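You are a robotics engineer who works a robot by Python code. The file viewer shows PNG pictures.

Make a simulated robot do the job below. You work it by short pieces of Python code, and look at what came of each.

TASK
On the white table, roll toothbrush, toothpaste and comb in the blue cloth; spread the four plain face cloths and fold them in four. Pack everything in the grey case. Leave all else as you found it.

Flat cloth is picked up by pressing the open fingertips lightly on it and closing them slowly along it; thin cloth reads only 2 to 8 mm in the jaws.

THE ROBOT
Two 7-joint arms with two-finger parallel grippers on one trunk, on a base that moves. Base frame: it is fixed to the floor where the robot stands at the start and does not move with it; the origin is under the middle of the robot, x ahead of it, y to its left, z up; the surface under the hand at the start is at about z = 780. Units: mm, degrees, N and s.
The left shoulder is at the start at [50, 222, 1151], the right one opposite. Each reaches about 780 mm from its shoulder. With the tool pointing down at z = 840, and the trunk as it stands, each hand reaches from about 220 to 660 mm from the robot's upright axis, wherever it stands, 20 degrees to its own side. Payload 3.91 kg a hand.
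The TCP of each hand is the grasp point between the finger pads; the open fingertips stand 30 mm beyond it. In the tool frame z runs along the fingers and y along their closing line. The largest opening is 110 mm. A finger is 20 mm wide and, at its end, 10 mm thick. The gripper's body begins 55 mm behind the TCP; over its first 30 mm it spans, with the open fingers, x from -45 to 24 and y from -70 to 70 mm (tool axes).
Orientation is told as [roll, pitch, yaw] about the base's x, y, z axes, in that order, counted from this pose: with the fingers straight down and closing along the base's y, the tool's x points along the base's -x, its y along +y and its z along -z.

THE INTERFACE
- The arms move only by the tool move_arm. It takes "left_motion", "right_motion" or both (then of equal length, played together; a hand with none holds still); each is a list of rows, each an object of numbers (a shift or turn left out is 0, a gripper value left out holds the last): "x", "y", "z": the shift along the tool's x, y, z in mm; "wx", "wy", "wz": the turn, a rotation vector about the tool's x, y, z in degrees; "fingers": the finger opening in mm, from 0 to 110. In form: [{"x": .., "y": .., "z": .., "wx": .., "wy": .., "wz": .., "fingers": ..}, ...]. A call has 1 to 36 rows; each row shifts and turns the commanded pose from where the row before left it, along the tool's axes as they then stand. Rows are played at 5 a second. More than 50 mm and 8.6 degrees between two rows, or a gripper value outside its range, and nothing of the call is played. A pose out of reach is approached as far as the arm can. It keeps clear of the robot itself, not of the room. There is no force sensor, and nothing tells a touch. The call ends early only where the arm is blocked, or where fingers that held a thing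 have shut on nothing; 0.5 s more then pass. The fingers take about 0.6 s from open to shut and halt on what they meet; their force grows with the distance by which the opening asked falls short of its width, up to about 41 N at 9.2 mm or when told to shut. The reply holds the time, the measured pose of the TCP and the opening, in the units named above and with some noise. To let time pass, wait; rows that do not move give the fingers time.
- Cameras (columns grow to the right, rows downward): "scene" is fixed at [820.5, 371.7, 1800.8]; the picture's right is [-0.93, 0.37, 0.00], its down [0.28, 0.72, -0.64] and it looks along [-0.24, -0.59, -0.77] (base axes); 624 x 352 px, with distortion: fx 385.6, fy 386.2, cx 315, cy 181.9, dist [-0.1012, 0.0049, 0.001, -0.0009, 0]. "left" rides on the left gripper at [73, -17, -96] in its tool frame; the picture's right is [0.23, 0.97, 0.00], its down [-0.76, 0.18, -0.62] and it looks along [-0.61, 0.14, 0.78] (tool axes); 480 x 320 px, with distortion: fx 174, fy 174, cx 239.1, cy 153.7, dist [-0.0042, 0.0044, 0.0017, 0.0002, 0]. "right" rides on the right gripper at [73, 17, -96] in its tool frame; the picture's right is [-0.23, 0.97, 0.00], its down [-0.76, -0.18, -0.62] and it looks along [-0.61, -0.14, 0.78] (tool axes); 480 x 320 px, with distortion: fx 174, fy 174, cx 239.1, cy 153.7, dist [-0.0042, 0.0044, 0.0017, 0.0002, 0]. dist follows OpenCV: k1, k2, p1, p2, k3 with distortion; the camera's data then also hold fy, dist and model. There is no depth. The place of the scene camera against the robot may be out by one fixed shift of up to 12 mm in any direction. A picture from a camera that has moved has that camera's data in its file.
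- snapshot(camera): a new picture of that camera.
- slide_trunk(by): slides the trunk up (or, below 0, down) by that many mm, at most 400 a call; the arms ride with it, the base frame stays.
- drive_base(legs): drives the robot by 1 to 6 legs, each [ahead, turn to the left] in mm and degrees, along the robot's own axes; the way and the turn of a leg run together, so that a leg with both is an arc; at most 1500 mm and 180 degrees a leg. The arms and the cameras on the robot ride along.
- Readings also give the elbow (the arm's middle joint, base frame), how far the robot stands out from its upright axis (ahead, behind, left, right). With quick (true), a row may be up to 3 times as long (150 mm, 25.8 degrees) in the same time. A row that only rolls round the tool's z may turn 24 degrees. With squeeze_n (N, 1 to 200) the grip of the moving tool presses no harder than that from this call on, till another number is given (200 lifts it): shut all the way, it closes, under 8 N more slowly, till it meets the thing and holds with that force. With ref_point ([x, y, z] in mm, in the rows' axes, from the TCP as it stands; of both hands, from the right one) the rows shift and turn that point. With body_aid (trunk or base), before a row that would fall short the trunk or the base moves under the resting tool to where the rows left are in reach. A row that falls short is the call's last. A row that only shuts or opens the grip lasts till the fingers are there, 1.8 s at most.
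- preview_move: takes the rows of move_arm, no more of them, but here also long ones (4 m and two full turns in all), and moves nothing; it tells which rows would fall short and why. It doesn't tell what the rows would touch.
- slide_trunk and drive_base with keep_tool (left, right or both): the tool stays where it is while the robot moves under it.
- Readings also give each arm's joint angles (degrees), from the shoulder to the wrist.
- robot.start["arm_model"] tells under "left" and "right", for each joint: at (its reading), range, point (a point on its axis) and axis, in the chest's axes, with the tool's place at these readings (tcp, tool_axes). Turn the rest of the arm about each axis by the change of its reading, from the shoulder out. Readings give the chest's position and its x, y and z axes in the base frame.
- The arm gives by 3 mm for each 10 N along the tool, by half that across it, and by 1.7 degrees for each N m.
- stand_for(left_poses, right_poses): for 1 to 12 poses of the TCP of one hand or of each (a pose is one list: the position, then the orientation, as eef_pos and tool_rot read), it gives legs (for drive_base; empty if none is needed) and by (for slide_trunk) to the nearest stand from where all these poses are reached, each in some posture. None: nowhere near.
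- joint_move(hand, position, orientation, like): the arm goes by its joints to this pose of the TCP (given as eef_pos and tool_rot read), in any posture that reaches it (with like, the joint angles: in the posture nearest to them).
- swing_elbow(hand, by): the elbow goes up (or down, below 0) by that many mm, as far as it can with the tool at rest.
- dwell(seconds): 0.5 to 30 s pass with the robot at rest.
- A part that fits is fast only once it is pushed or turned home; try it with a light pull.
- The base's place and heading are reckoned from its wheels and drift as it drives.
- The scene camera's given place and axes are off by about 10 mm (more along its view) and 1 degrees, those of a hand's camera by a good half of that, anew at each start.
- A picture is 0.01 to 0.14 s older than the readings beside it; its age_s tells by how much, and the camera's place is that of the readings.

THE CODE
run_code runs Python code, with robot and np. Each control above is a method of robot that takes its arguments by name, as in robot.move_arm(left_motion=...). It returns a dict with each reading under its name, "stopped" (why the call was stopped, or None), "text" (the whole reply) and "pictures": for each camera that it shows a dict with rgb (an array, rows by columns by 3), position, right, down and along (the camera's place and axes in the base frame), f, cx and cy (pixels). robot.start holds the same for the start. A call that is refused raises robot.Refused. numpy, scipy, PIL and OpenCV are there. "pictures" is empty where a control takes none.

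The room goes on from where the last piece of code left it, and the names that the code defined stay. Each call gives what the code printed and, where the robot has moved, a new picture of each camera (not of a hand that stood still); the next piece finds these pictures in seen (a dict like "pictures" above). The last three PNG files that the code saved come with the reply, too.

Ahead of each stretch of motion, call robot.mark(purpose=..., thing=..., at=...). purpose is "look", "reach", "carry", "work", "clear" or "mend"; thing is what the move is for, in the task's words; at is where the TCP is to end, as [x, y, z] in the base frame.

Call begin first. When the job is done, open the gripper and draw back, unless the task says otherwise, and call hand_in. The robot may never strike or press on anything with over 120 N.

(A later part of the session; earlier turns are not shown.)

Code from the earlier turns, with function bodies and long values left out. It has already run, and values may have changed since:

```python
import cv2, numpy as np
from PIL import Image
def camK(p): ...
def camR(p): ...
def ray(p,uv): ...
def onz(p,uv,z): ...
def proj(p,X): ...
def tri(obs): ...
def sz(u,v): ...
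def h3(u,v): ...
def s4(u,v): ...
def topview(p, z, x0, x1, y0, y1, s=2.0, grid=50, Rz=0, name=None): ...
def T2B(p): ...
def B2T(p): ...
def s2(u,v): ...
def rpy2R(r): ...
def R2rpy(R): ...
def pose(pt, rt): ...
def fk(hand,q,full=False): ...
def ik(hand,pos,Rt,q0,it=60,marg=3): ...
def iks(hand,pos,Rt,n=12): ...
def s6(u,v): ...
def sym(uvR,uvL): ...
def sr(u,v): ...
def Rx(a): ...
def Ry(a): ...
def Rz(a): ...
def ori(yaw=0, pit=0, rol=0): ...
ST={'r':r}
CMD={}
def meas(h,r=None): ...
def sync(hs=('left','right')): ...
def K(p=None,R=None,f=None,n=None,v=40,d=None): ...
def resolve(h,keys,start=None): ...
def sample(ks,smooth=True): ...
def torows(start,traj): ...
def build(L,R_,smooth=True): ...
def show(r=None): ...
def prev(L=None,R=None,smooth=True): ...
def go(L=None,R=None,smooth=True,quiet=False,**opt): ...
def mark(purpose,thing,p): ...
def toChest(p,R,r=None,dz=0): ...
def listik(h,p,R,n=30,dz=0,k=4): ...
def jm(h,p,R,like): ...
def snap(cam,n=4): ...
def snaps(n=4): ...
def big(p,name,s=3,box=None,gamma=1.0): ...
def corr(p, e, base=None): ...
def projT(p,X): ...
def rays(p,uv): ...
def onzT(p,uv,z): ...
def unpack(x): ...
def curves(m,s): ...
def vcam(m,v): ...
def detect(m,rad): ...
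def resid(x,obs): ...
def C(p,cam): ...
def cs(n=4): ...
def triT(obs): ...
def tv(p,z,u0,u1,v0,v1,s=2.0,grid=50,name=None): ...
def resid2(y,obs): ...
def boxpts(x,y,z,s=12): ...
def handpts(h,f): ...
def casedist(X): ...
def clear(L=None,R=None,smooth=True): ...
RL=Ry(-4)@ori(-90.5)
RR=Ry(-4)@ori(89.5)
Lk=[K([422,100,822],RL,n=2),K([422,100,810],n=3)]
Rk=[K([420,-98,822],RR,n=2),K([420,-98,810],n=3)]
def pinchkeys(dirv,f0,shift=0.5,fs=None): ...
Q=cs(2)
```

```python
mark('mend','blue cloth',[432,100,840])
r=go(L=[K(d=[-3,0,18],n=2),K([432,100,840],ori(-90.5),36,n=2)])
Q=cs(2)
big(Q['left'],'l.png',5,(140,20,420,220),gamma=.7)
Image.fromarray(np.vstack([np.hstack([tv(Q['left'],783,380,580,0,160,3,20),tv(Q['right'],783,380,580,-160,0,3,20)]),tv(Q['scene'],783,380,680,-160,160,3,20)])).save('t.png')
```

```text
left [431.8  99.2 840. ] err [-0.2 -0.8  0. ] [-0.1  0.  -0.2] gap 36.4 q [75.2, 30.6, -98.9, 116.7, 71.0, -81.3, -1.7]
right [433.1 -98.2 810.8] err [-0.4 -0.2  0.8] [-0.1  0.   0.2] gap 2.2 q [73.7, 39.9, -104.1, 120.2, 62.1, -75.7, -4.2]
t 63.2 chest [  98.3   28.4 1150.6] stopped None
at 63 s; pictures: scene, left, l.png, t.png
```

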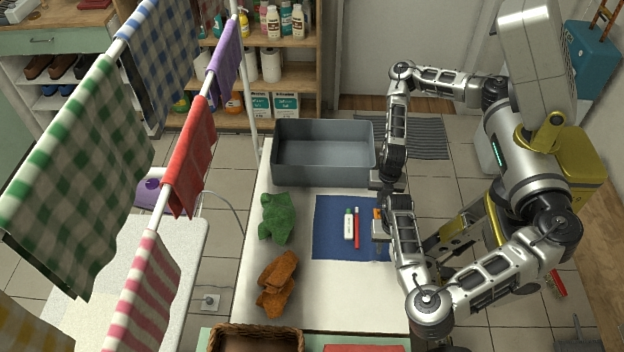

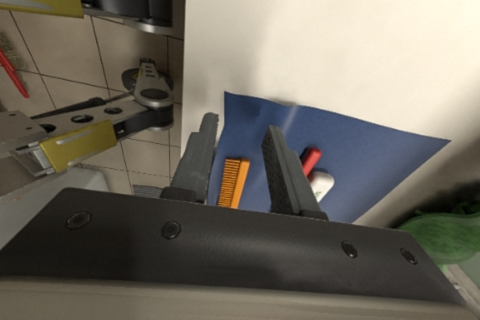

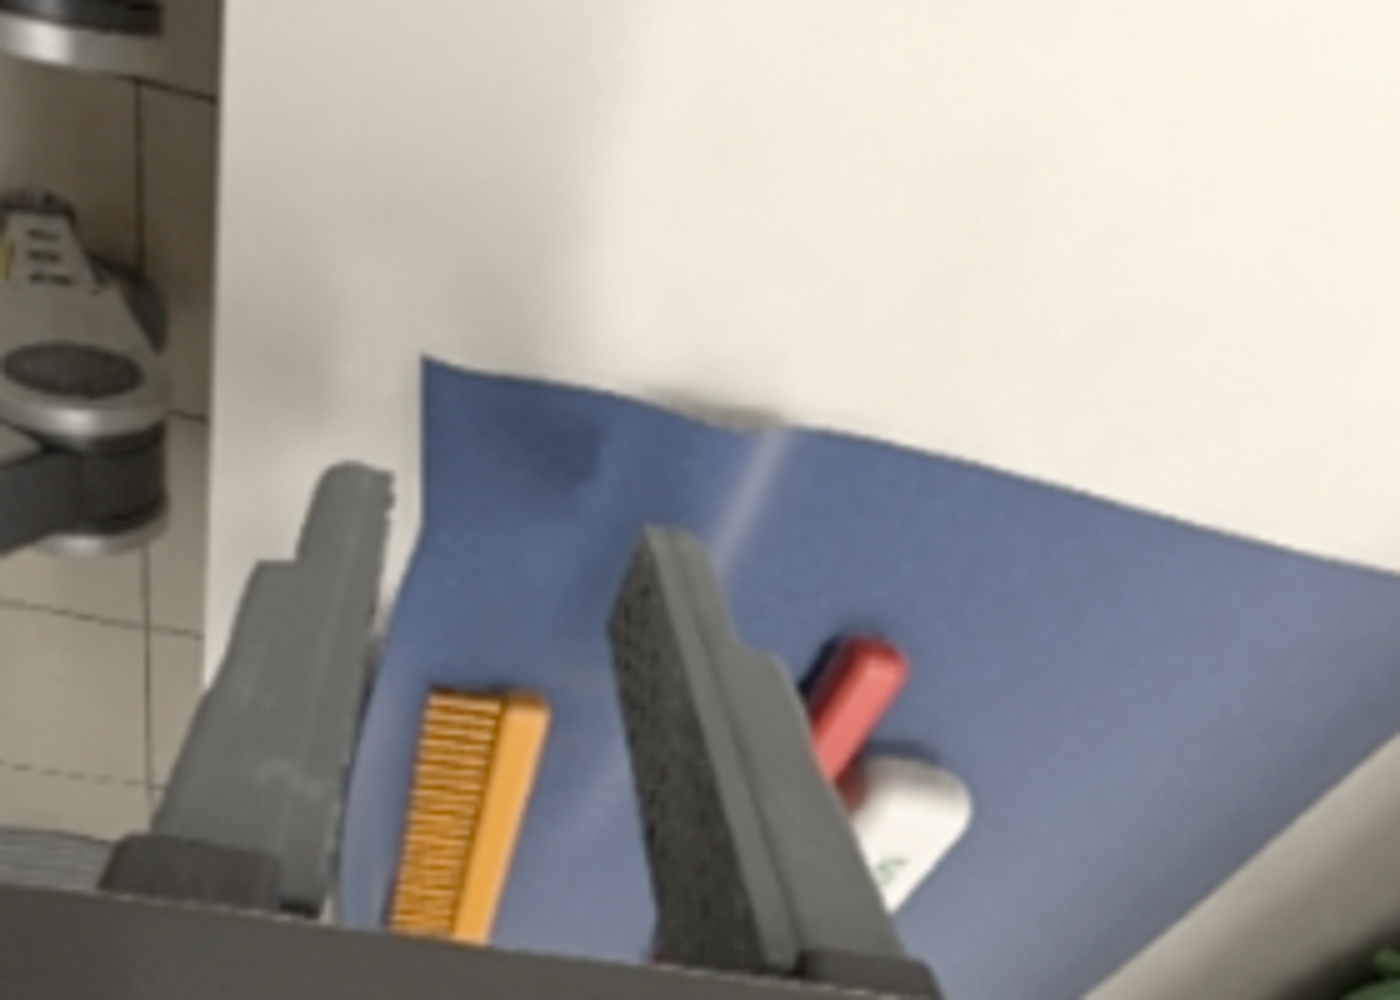

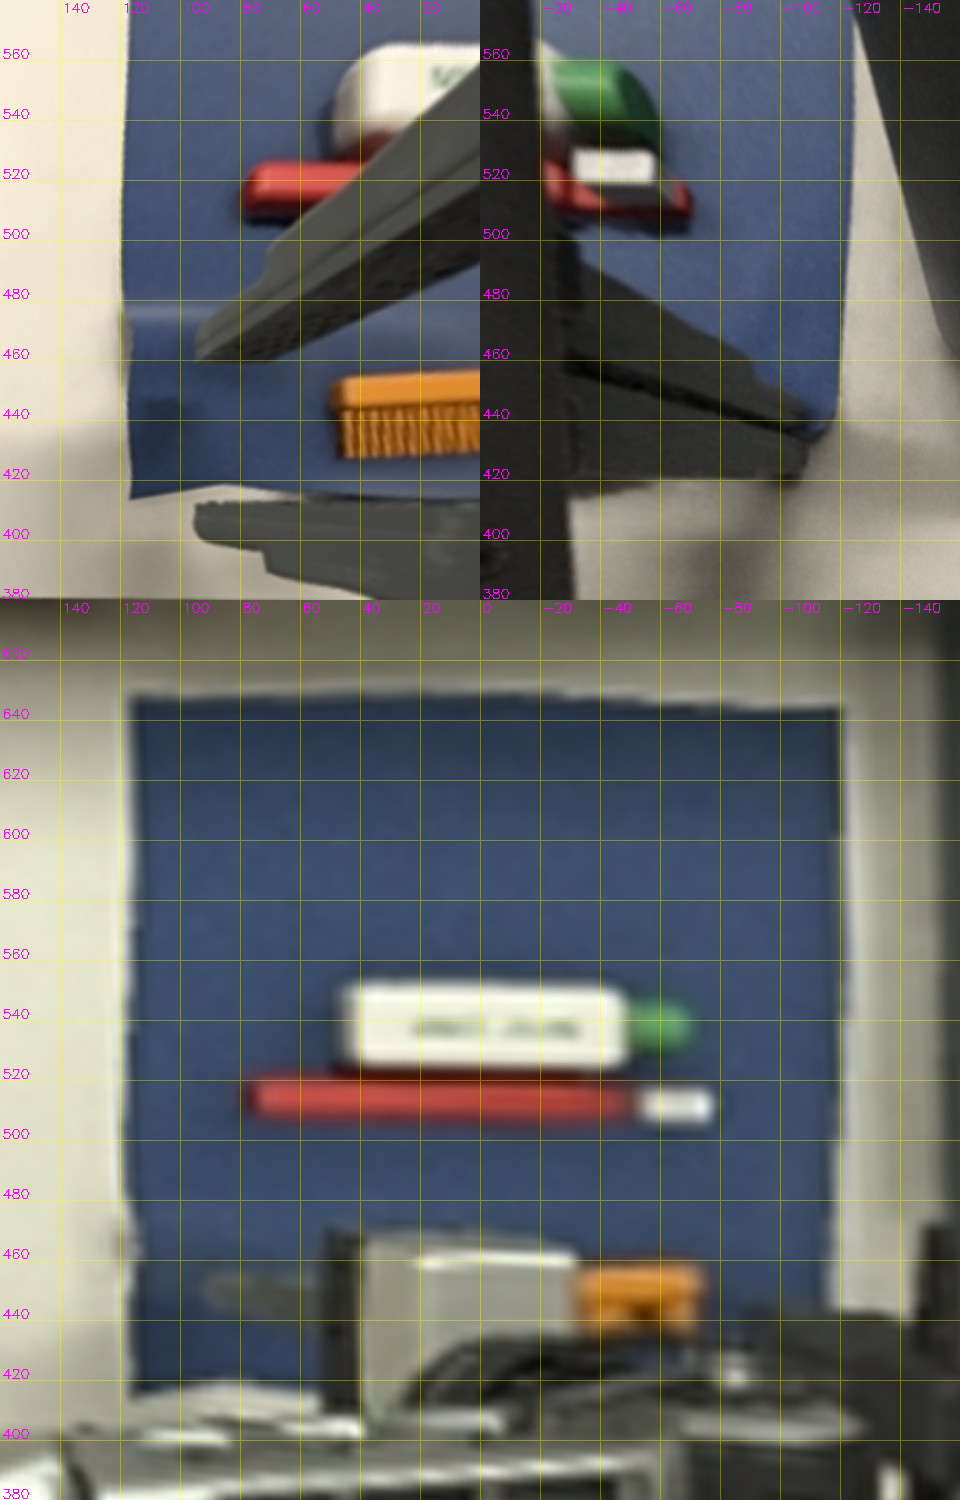

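```python
r=go(L=[K([441,100,820],ori(-90.5),33,n=2),K([441,100,809.7],n=2)])
r=go(L=pinchkeys([1,0,0],33,.3),smooth=False)
Q=cs(2)
big(np.hstack([Q['left']['rgb'][40:220,140:340],Q['right']['rgb'][40:220,140:340]]),'h.png',4,gamma=.7)
```

```text
left [441.4  99.4 811.2] err [ 0.4 -0.6  1.5] [-0.1  0.  -0.2] gap 33.1 q [72.4, 29.8, -100.6, 112.1, 68.1, -78.4, -4.2]
right [433.  -98.2 810.9] err [-0.5 -0.2  0.9] [-0.1  0.   0.2] gap 2.2 q [73.7, 39.9, -104.1, 120.2, 62.1, -75.7, -4.2]
t 64.1 chest [  98.3   28.3 1150.7] stopped None
left [448.6  99.1 811.2] err [ 0.1 -0.9  1.5] [-0.1  0.2 -0.2] gap 1.8 q [72.5, 29.5, -100.2, 110.5, 69.0, -78.2, -5.7]
right [433.  -98.2 810.9] err [-0.5 -0.2  0.9] [-0.1  0.   0.2] gap 2.2 q [73.7, 39.9, -104.1, 120.2, 62.1, -75.6, -4.2]
t 65.6 chest [  98.1   28.2 1150.6] stopped None
at 66 s; pictures: scene, left, h.png
```

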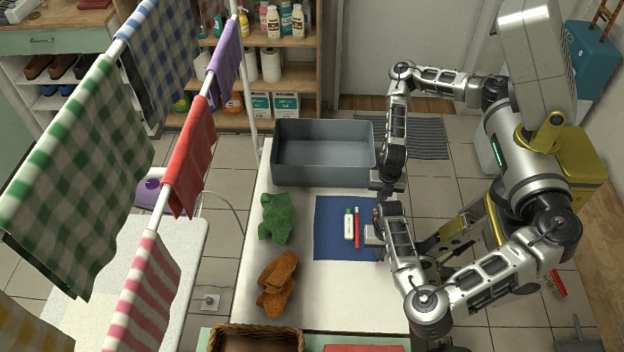

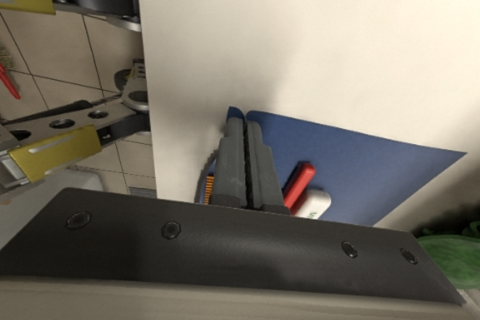

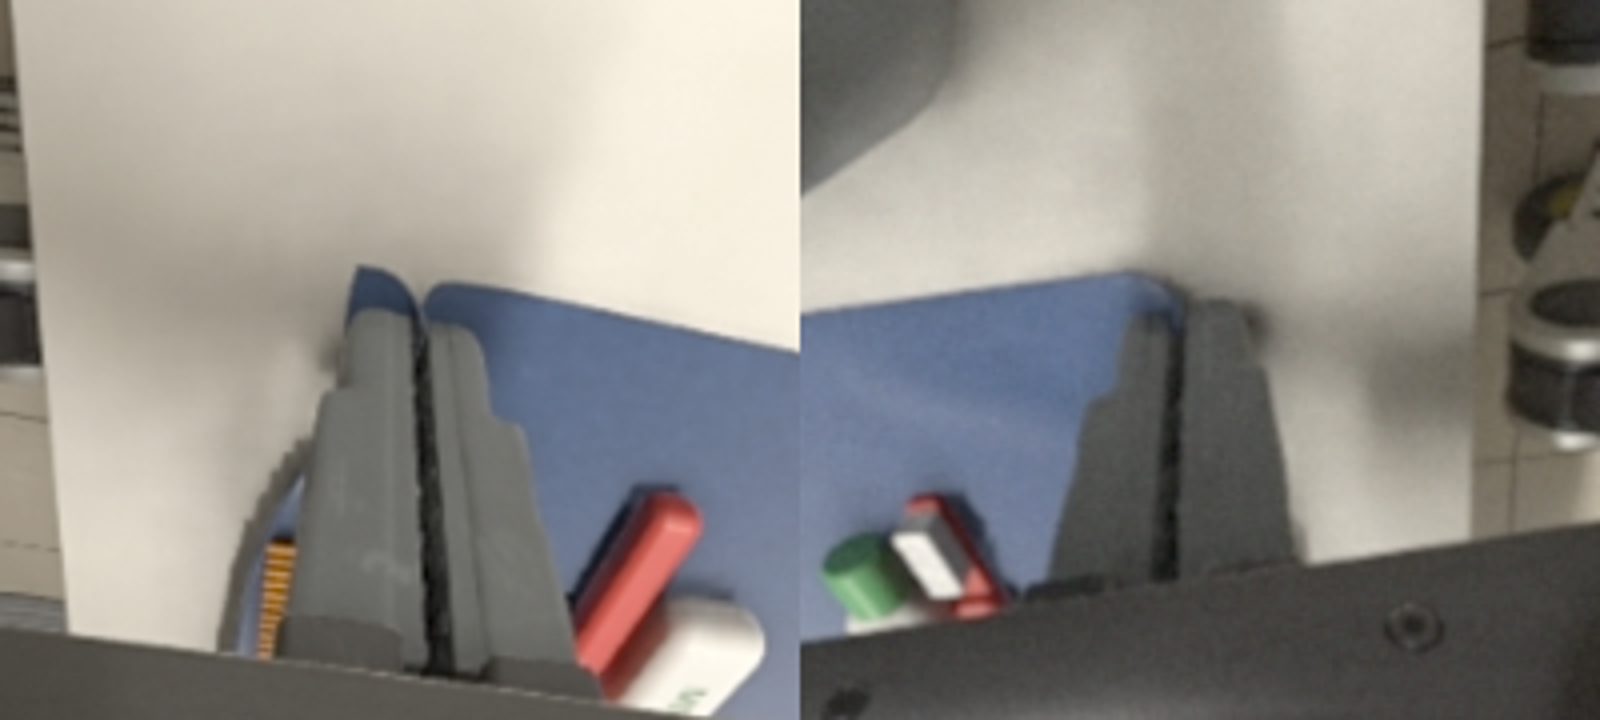

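```python
def T(tip,R,f=None,n=None,v=40): return K(np.array(tip,float)-R@[0,0,30],R,f,n,v)
def tip(h): return CMD[h][0]+CMD[h][1]@[0,0,30]
oL=lambda p,r=0:Rx(r)@Ry(p)@ori(-90.5);oR=lambda p,r=0:Rx(r)@Ry(p)@ori(89.5)
Lk=[T([453,100,797],oL(2),n=2),T([471,100,820],oL(8),n=3),T([503,100,833],oL(15),n=3)]
Rk=[T([445,-98,799],oR(0),n=2),T([466,-98,824],oR(8),n=3),T([503,-98,837],oR(15),n=3)]
clear(Lk,Rk)
mark('work','blue cloth',[510,100,862])
r=go(Lk,Rk)
```

```text
8 {'left case': (206.8, 2), 'left tip-table': (8.4, 1), 'left body-table': (92.6, 1), 'right case': (24.8, 1), 'right tip-table': (9.4, 1), 'right body-table': (92.8, 1), 'hands': (108.1, 8)}
left [510.5  98.9 862.2] err [-0.2 -1.1  0.2] [-0.2 -0.3 -0.1] gap 1.8 q [77.1, 24.1, -91.9, 88.4, 91.8, -88.7, -25.9]
right [509.9 -97.8 866.6] err [-0.9  0.2  0.6] [ 0.1 -0.2 -0. ] gap 2.2 q [80.8, 31.8, -96.1, 92.3, 94.6, -86.7, -29.8]
t 67.7 chest [  98.3   28.2 1149.9] stopped None
at 68 s; pictures: scene, right, left
```

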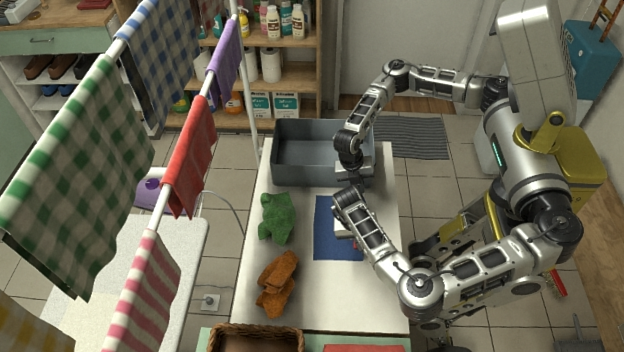

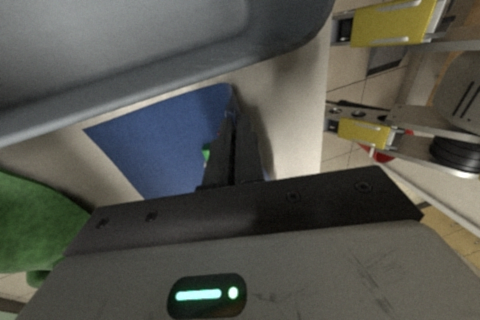

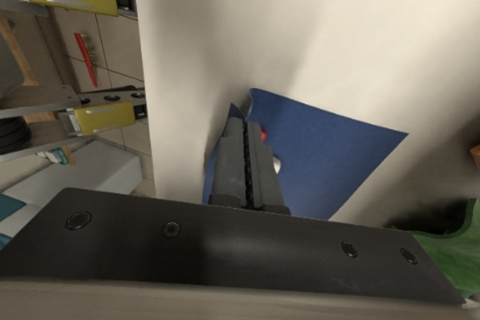

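```python
def hands(Q,box=(130,30,350,220),s=3,gamma=.7,scene=(290,170,410,280),ss=6,name='h.png'):
    a=np.hstack([Q[c]['rgb'][box[1]:box[3],box[0]:box[2]] for c in('left','right')]);a=(255*(a/255.)**gamma).astype('u1')
    a=Image.fromarray(a).resize((a.shape[1]*s,a.shape[0]*s),Image.BICUBIC)
    b=Q['scene']['rgb'][scene[1]:scene[3],scene[0]:scene[2]];b=(255*(b/255.)**.8).astype('u1');b=Image.fromarray(b).resize((b.shape[1]*ss,b.shape[0]*ss),Image.BICUBIC)
    o=Image.new('RGB',(max(a.width,b.width),a.height+b.height));o.paste(a,(0,0));o.paste(b,(0,a.height));o.save(name)
Q=cs(2);hands(Q);print(ST['r']['t'])
```

```text
67.7
at 68 s; pictures: h.png
```

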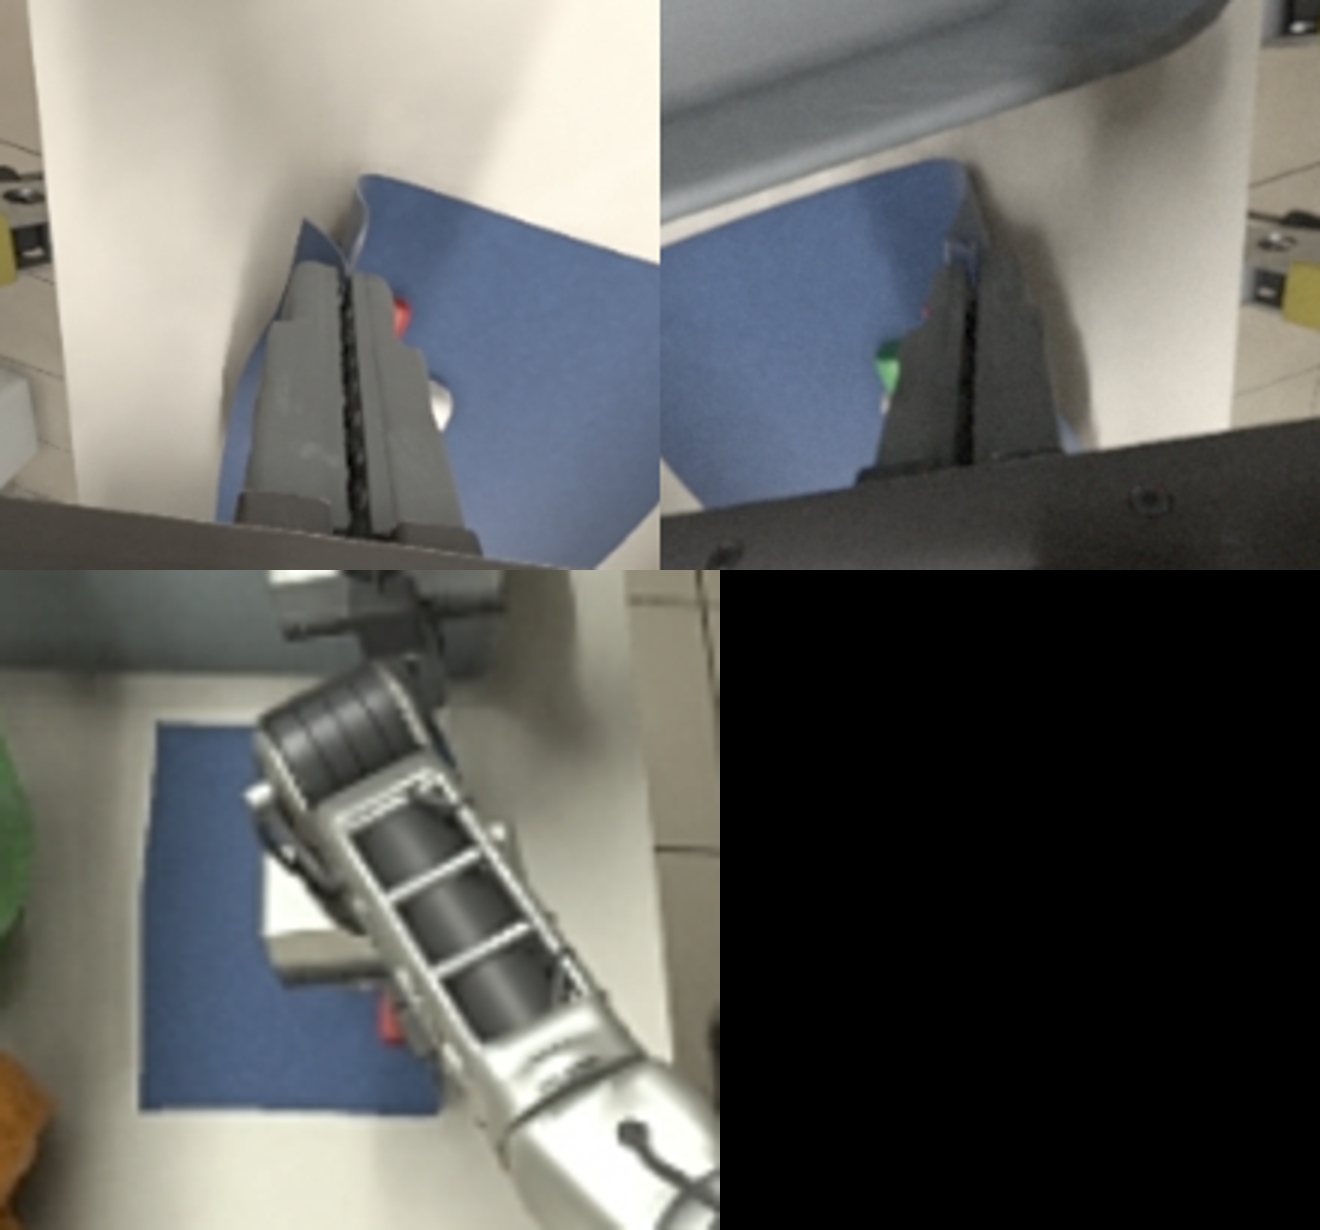

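```python
Lk=[T([528,101,829],oL(22),n=2),T([552,101,818],oL(30),n=3)]
Rk=[T([530,-99,832],oR(22),n=2),T([555,-99,820],oR(30),n=3)]
clear(Lk,Rk);prev(Lk,Rk)
mark('work','blue cloth',[567,101,844])
r=go(Lk,Rk)
Q=cs(2);hands(Q)
```

```text
5 {'left case': (207.8, 4), 'left tip-table': (32.2, 5), 'left body-table': (83.0, 5), 'right case': (22.6, 5), 'right tip-table': (34.2, 5), 'right body-table': (85.0, 5), 'hands': (109.4, 1)}
rows 5 max step 16.9
every row is in reach
left [566.9 100.7 843.4] err [-0.1 -0.3 -0.6] [ 0.2 -0.   0. ] gap 1.8 q [74.8, 8.1, -90.6, 47.6, 100.0, -100.8, -49.6]
right [569.1 -98.3 846.5] err [-0.9  0.7  0.5] [ 0.  -0.1 -0.1] gap 2.2 q [77.0, 14.8, -94.8, 51.8, 103.1, -99.9, -52.5]
t 69.2 chest [  98.2   28.4 1149.9] stopped None
at 69 s; pictures: scene, right, left, h.png
```

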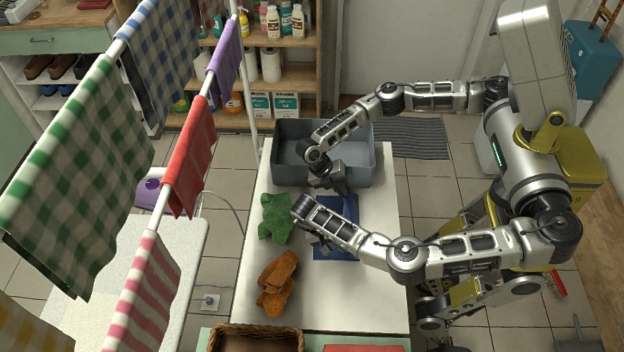

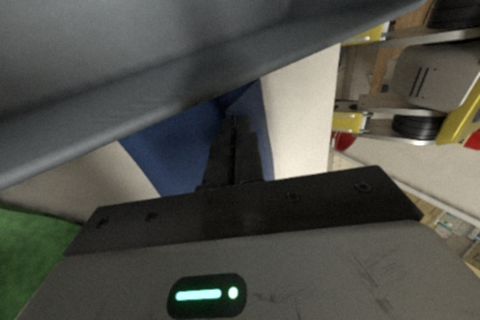

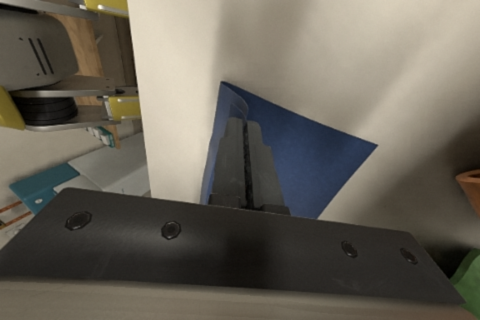

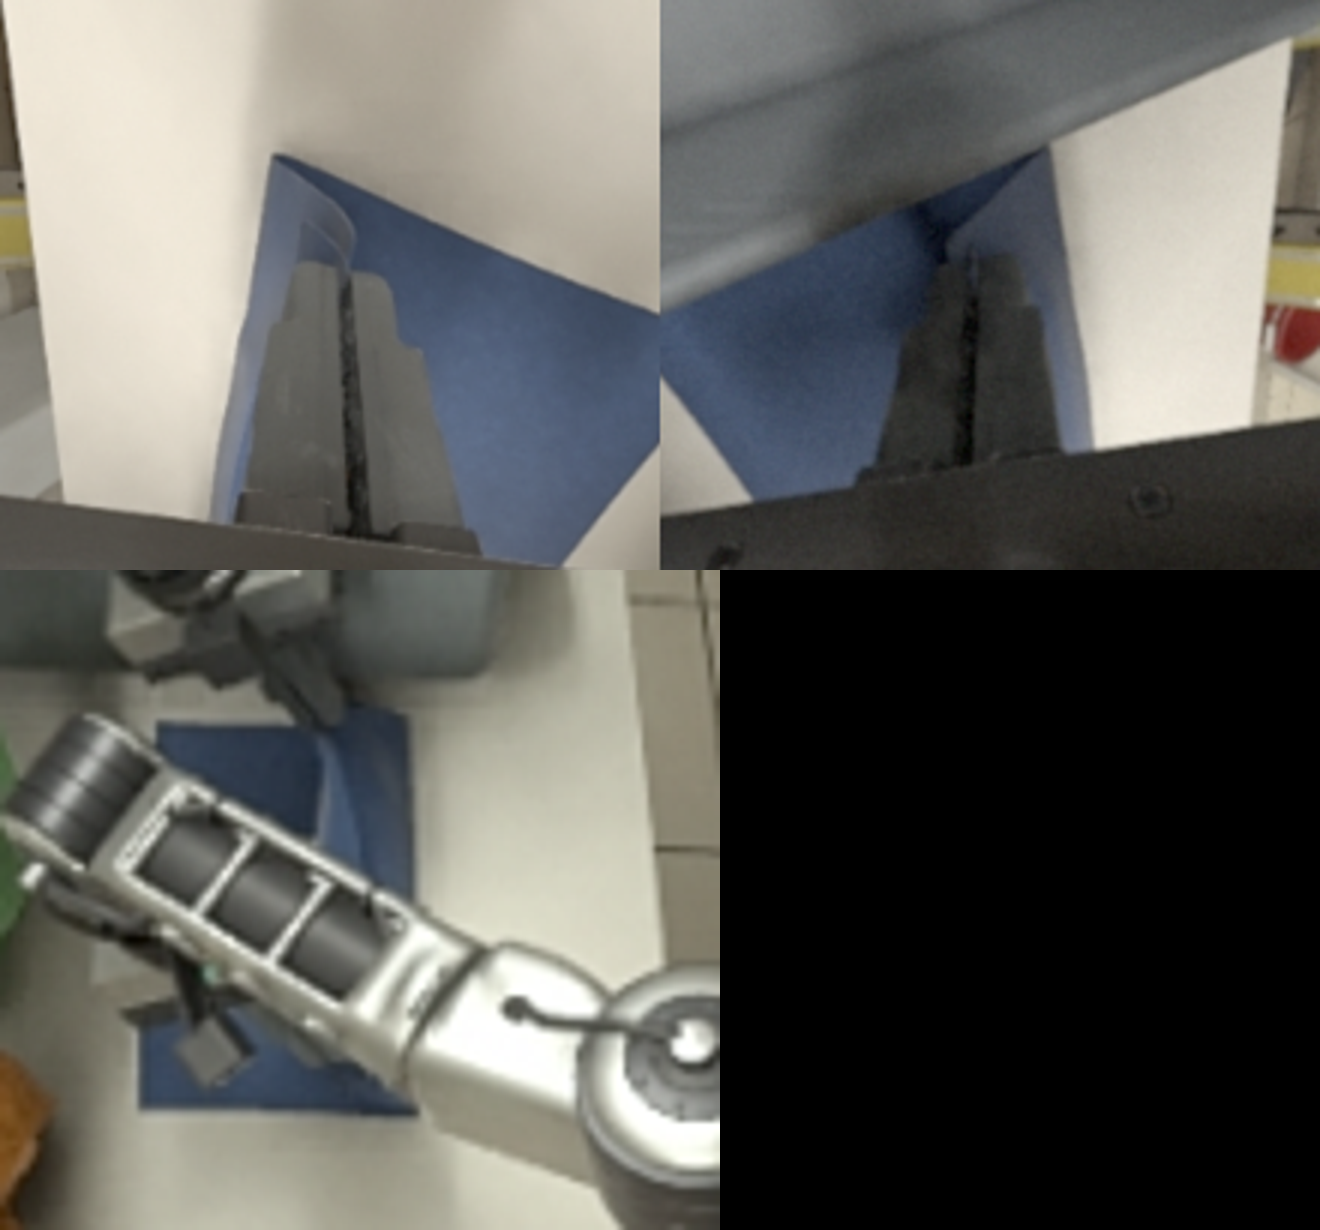

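```python
Lk=[T([562,101,807],oL(27),n=1),T([567,101,797],oL(24),n=2)]
Rk=[T([564,-99,808],oR(27,-4),n=1),T([569,-99,797],oR(24,-8),n=2)]
clear(Lk,Rk)
r=go(Lk,Rk)
Q=cs(2);hands(Q)
```

```text
3 {'left case': (207.8, 1), 'left tip-table': (12.3, 3), 'left body-table': (71.4, 3), 'right case': (21.2, 2), 'right tip-table': (11.0, 3), 'right body-table': (68.2, 3), 'hands': (85.5, 3)}
left [579.1 100.  824.1] err [-0.1 -1.  -0.3] [ 0.  -0.2 -0. ] gap 1.8 q [74.8, 8.8, -93.5, 49.3, 98.0, -93.8, -49.5]
right [581.  -95.1 823.8] err [-0.2  0.1 -0.3] [-0.1 -0.1 -0.1] gap 2.2 q [76.9, 10.7, -98.6, 49.8, 96.4, -96.7, -48.4]
t 70.3 chest [  98.5   28.2 1149.7] stopped None
at 70 s; pictures: scene, right, left, h.png
```

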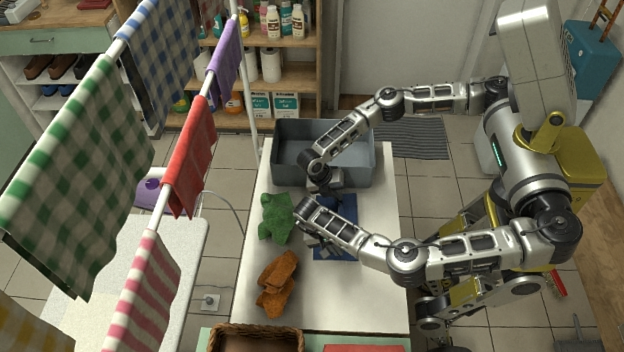

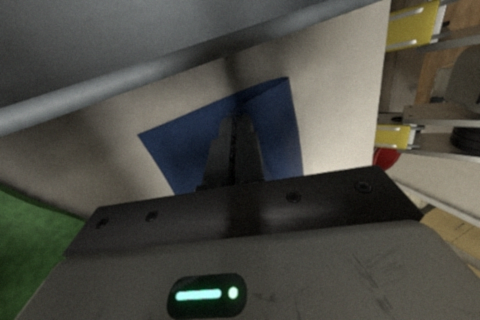

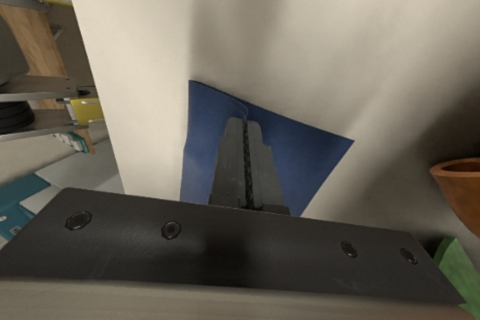

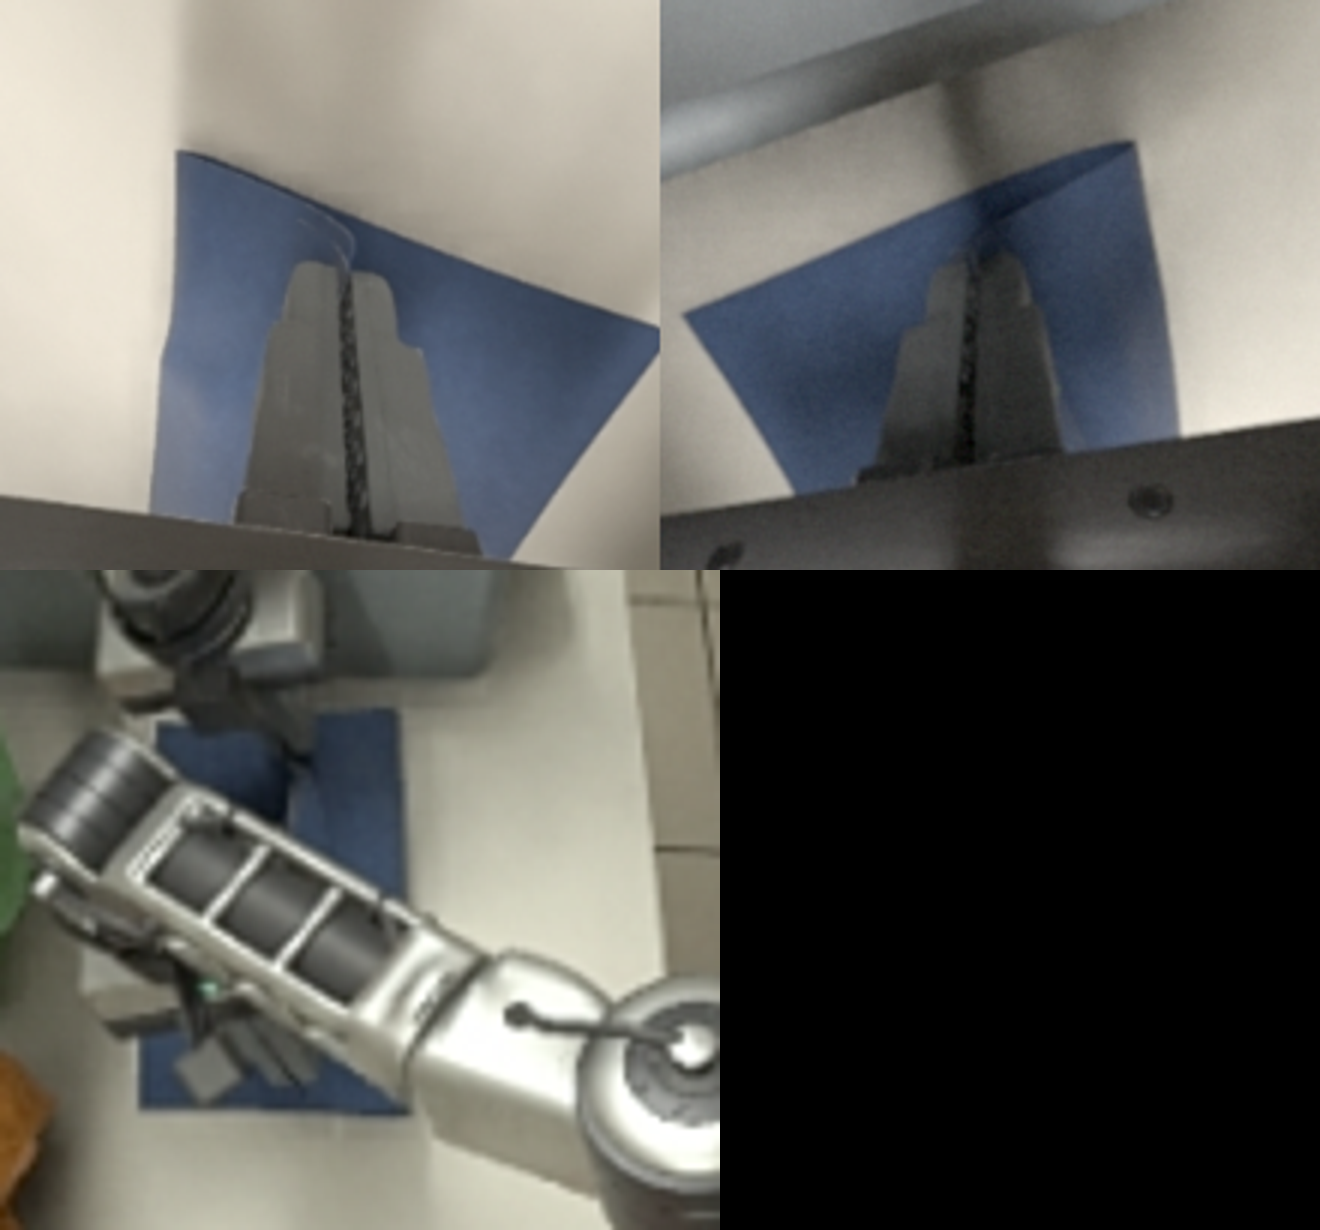

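```python
mark('clear','blue cloth',[625,100,850])
r=go([K(f=16,n=1)],[K(f=16,n=1)],smooth=False,quiet=True)
Lk=[T([585,101,800],oL(20),n=2),T([612,100,818],oL(8),22,n=2),T([628,100,822],oL(0),28,n=2)]
Rk=[T([587,-99,800],oR(20,-6),n=2),T([610,-99,818],oR(8,-3),22,n=2),T([626,-99,822],oR(0),28,n=2)]
clear(Lk,Rk)
r=go(Lk,Rk)
Q=cs(2);hands(Q,box=(130,20,370,220))
```

```text
6 {'left case': (207.1, 4), 'left tip-table': (10.9, 1), 'left body-table': (75.1, 1), 'right case': (22.0, 1), 'right tip-table': (9.7, 1), 'right body-table': (72.3, 1), 'hands': (89.4, 1)}
left [628.8  99.8 851.9] err [ 0.8 -0.2 -0.1] [0.2 0.1 0. ] gap 28.1 q [79.9, 15.5, -94.6, 65.7, 83.9, -79.6, -38.9]
right [625.6 -99.1 853. ] err [-0.4 -0.1  1. ] [ 0.2 -0.3 -0.2] gap 28.1 q [81.8, 23.4, -97.6, 71.5, 86.1, -77.0, -40.8]
t 72.4 chest [  98.4   28.2 1149.7] stopped None
at 72 s; pictures: scene, right, left, h.png
```

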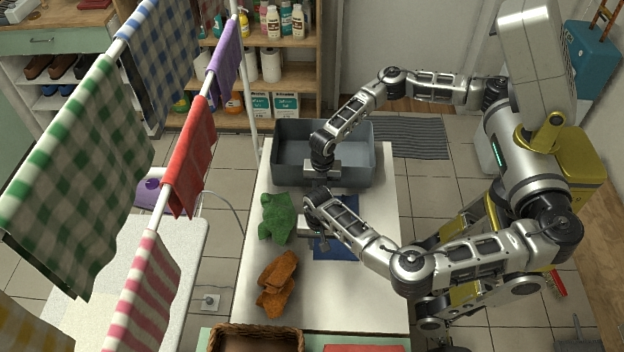

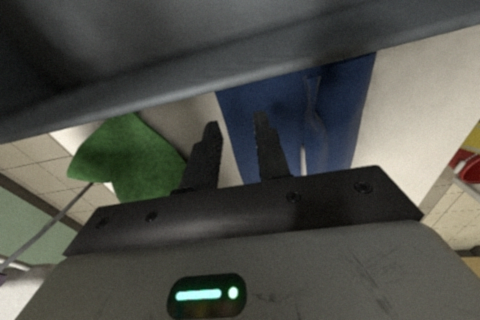

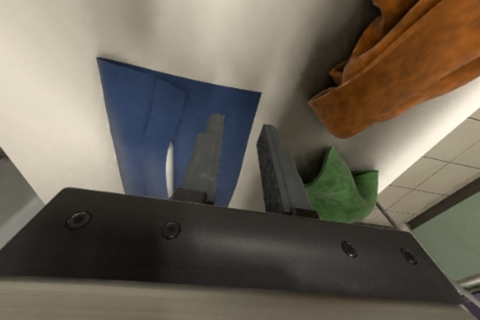

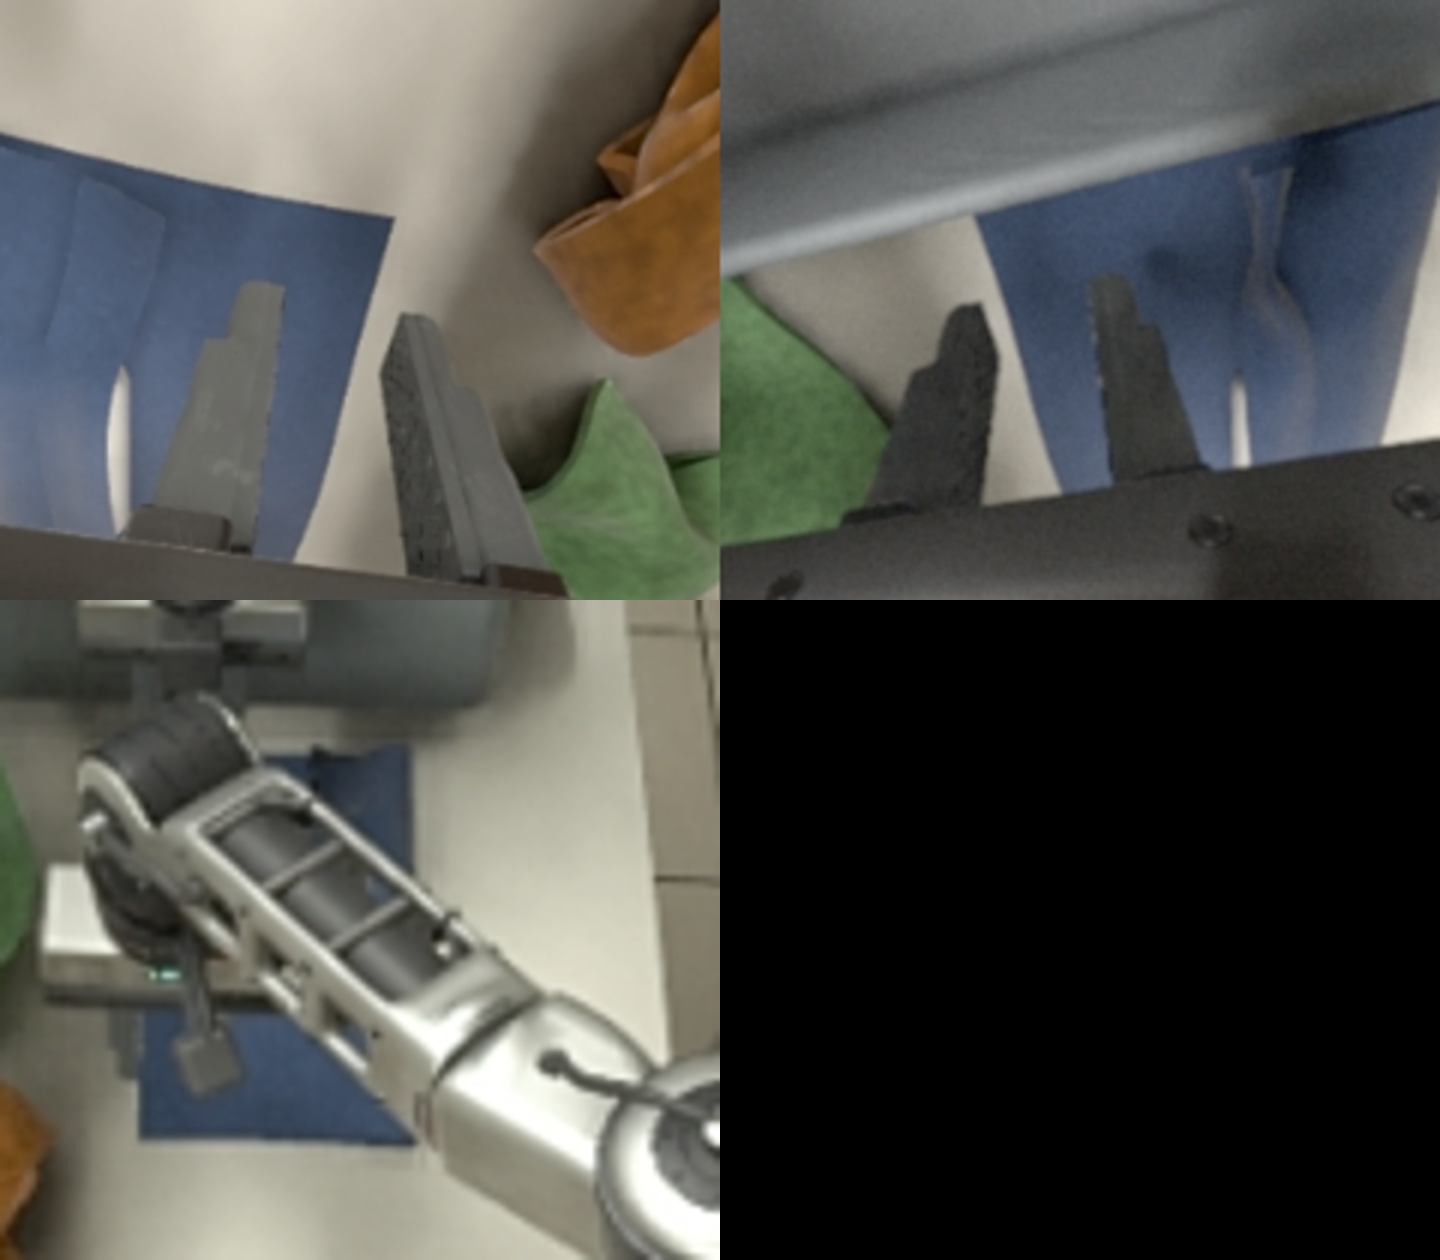

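```python
def enh(a,g=.6): return (255*(a/255.)**g).astype('u1')
Q=cs(5)
Image.fromarray(np.vstack([enh(np.hstack([tv(Q['left'],z,480,680,-20,140,4,20),tv(Q['right'],z,480,680,-140,20,4,20)])) for z in (785,802)])).save('t.png')
```

```text
at 72 s; pictures: t.png
```

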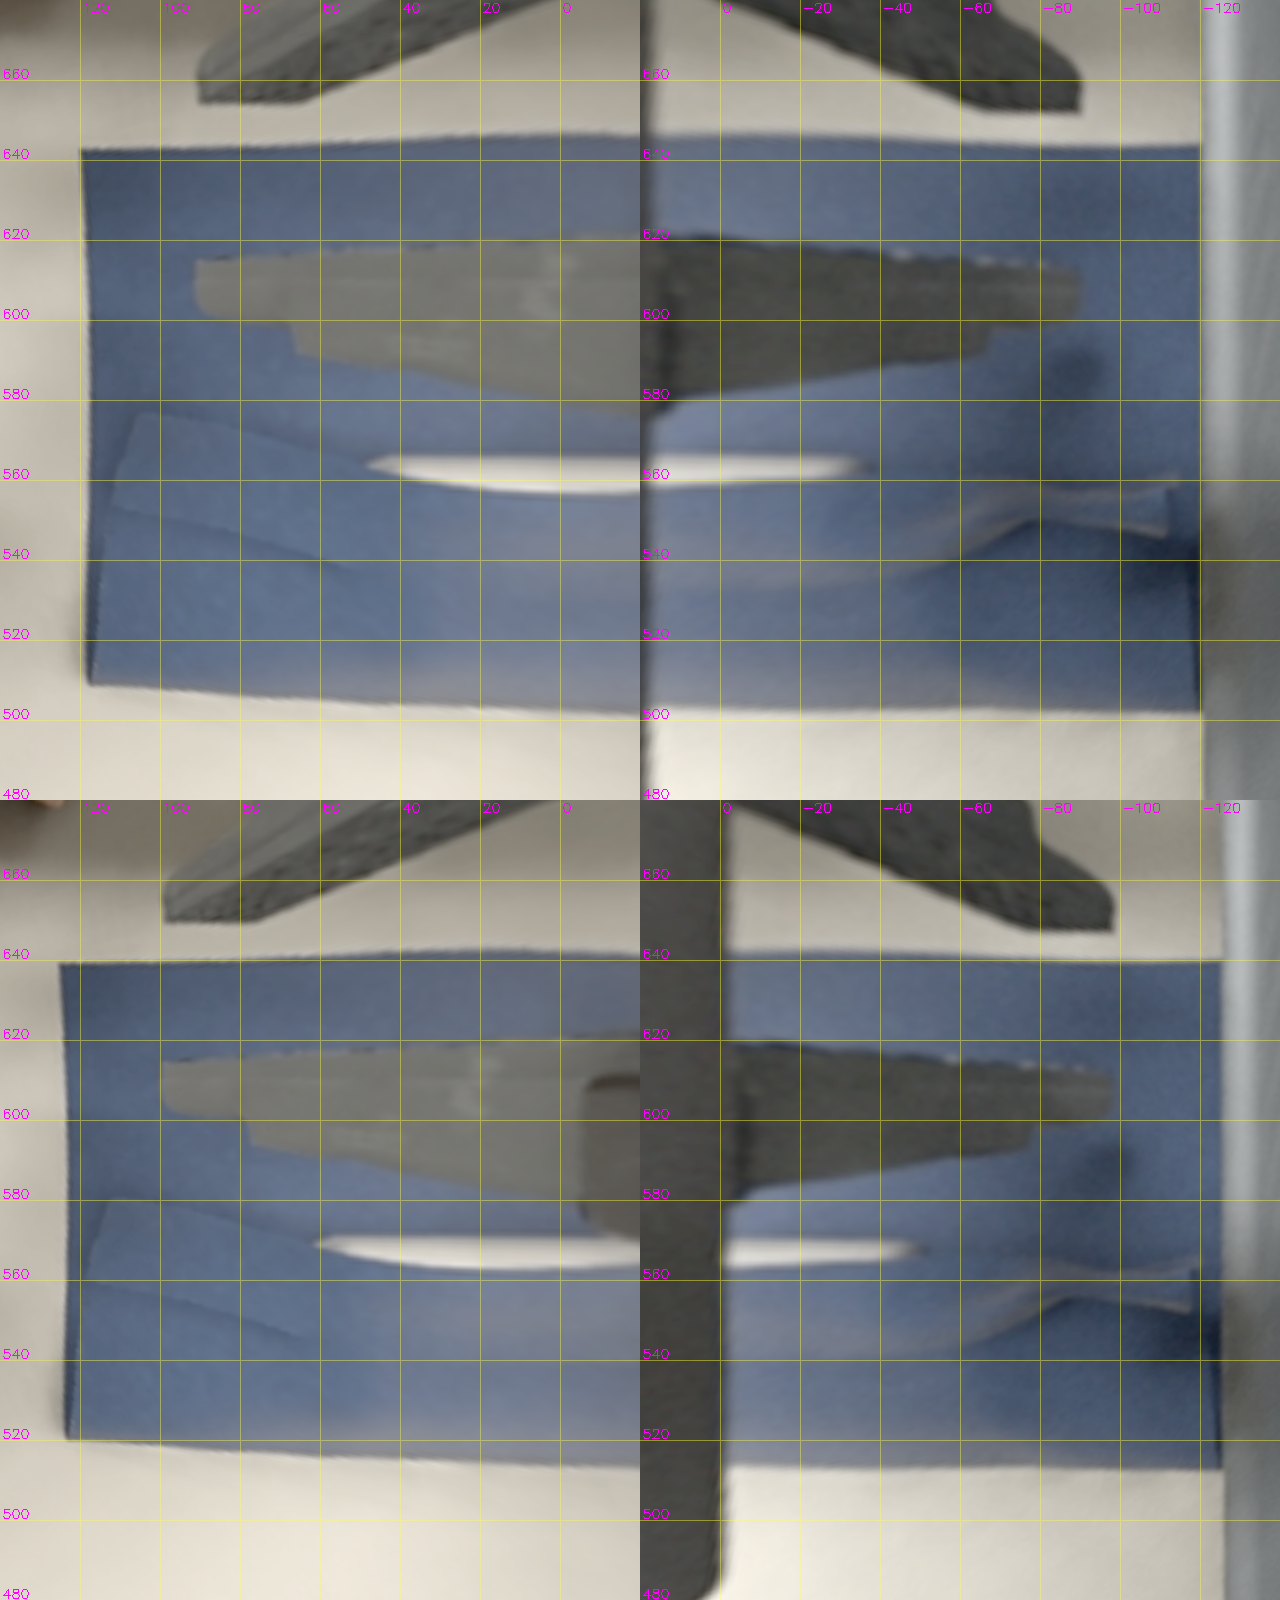

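```python
Q=cs(10)
def stretch(a,lo=1,hi=99):
    a=a.astype(float);l,h=np.percentile(a,[lo,hi]);return (np.clip((a-l)/(h-l),0,1)*255).astype('u1')
def zoom(p,box,s=8,g=.7,st=True):
    a=p['rgb'][box[1]:box[3],box[0]:box[2]];a=enh(stretch(a) if st else a,g)
    return np.array(Image.fromarray(a).resize((a.shape[1]*s,a.shape[0]*s),Image.BICUBIC))
Image.fromarray(zoom(Q['right'],(280,55,380,185),8)).save('r.png')
Image.fromarray(zoom(Q['left'],(95,55,195,200),8,1.0)).save('l.png')
Image.fromarray(zoom(Q['scene'],(320,185,370,225),14)).save('s.png')
```

```text
at 72 s; pictures: r.png, l.png, s.png
```

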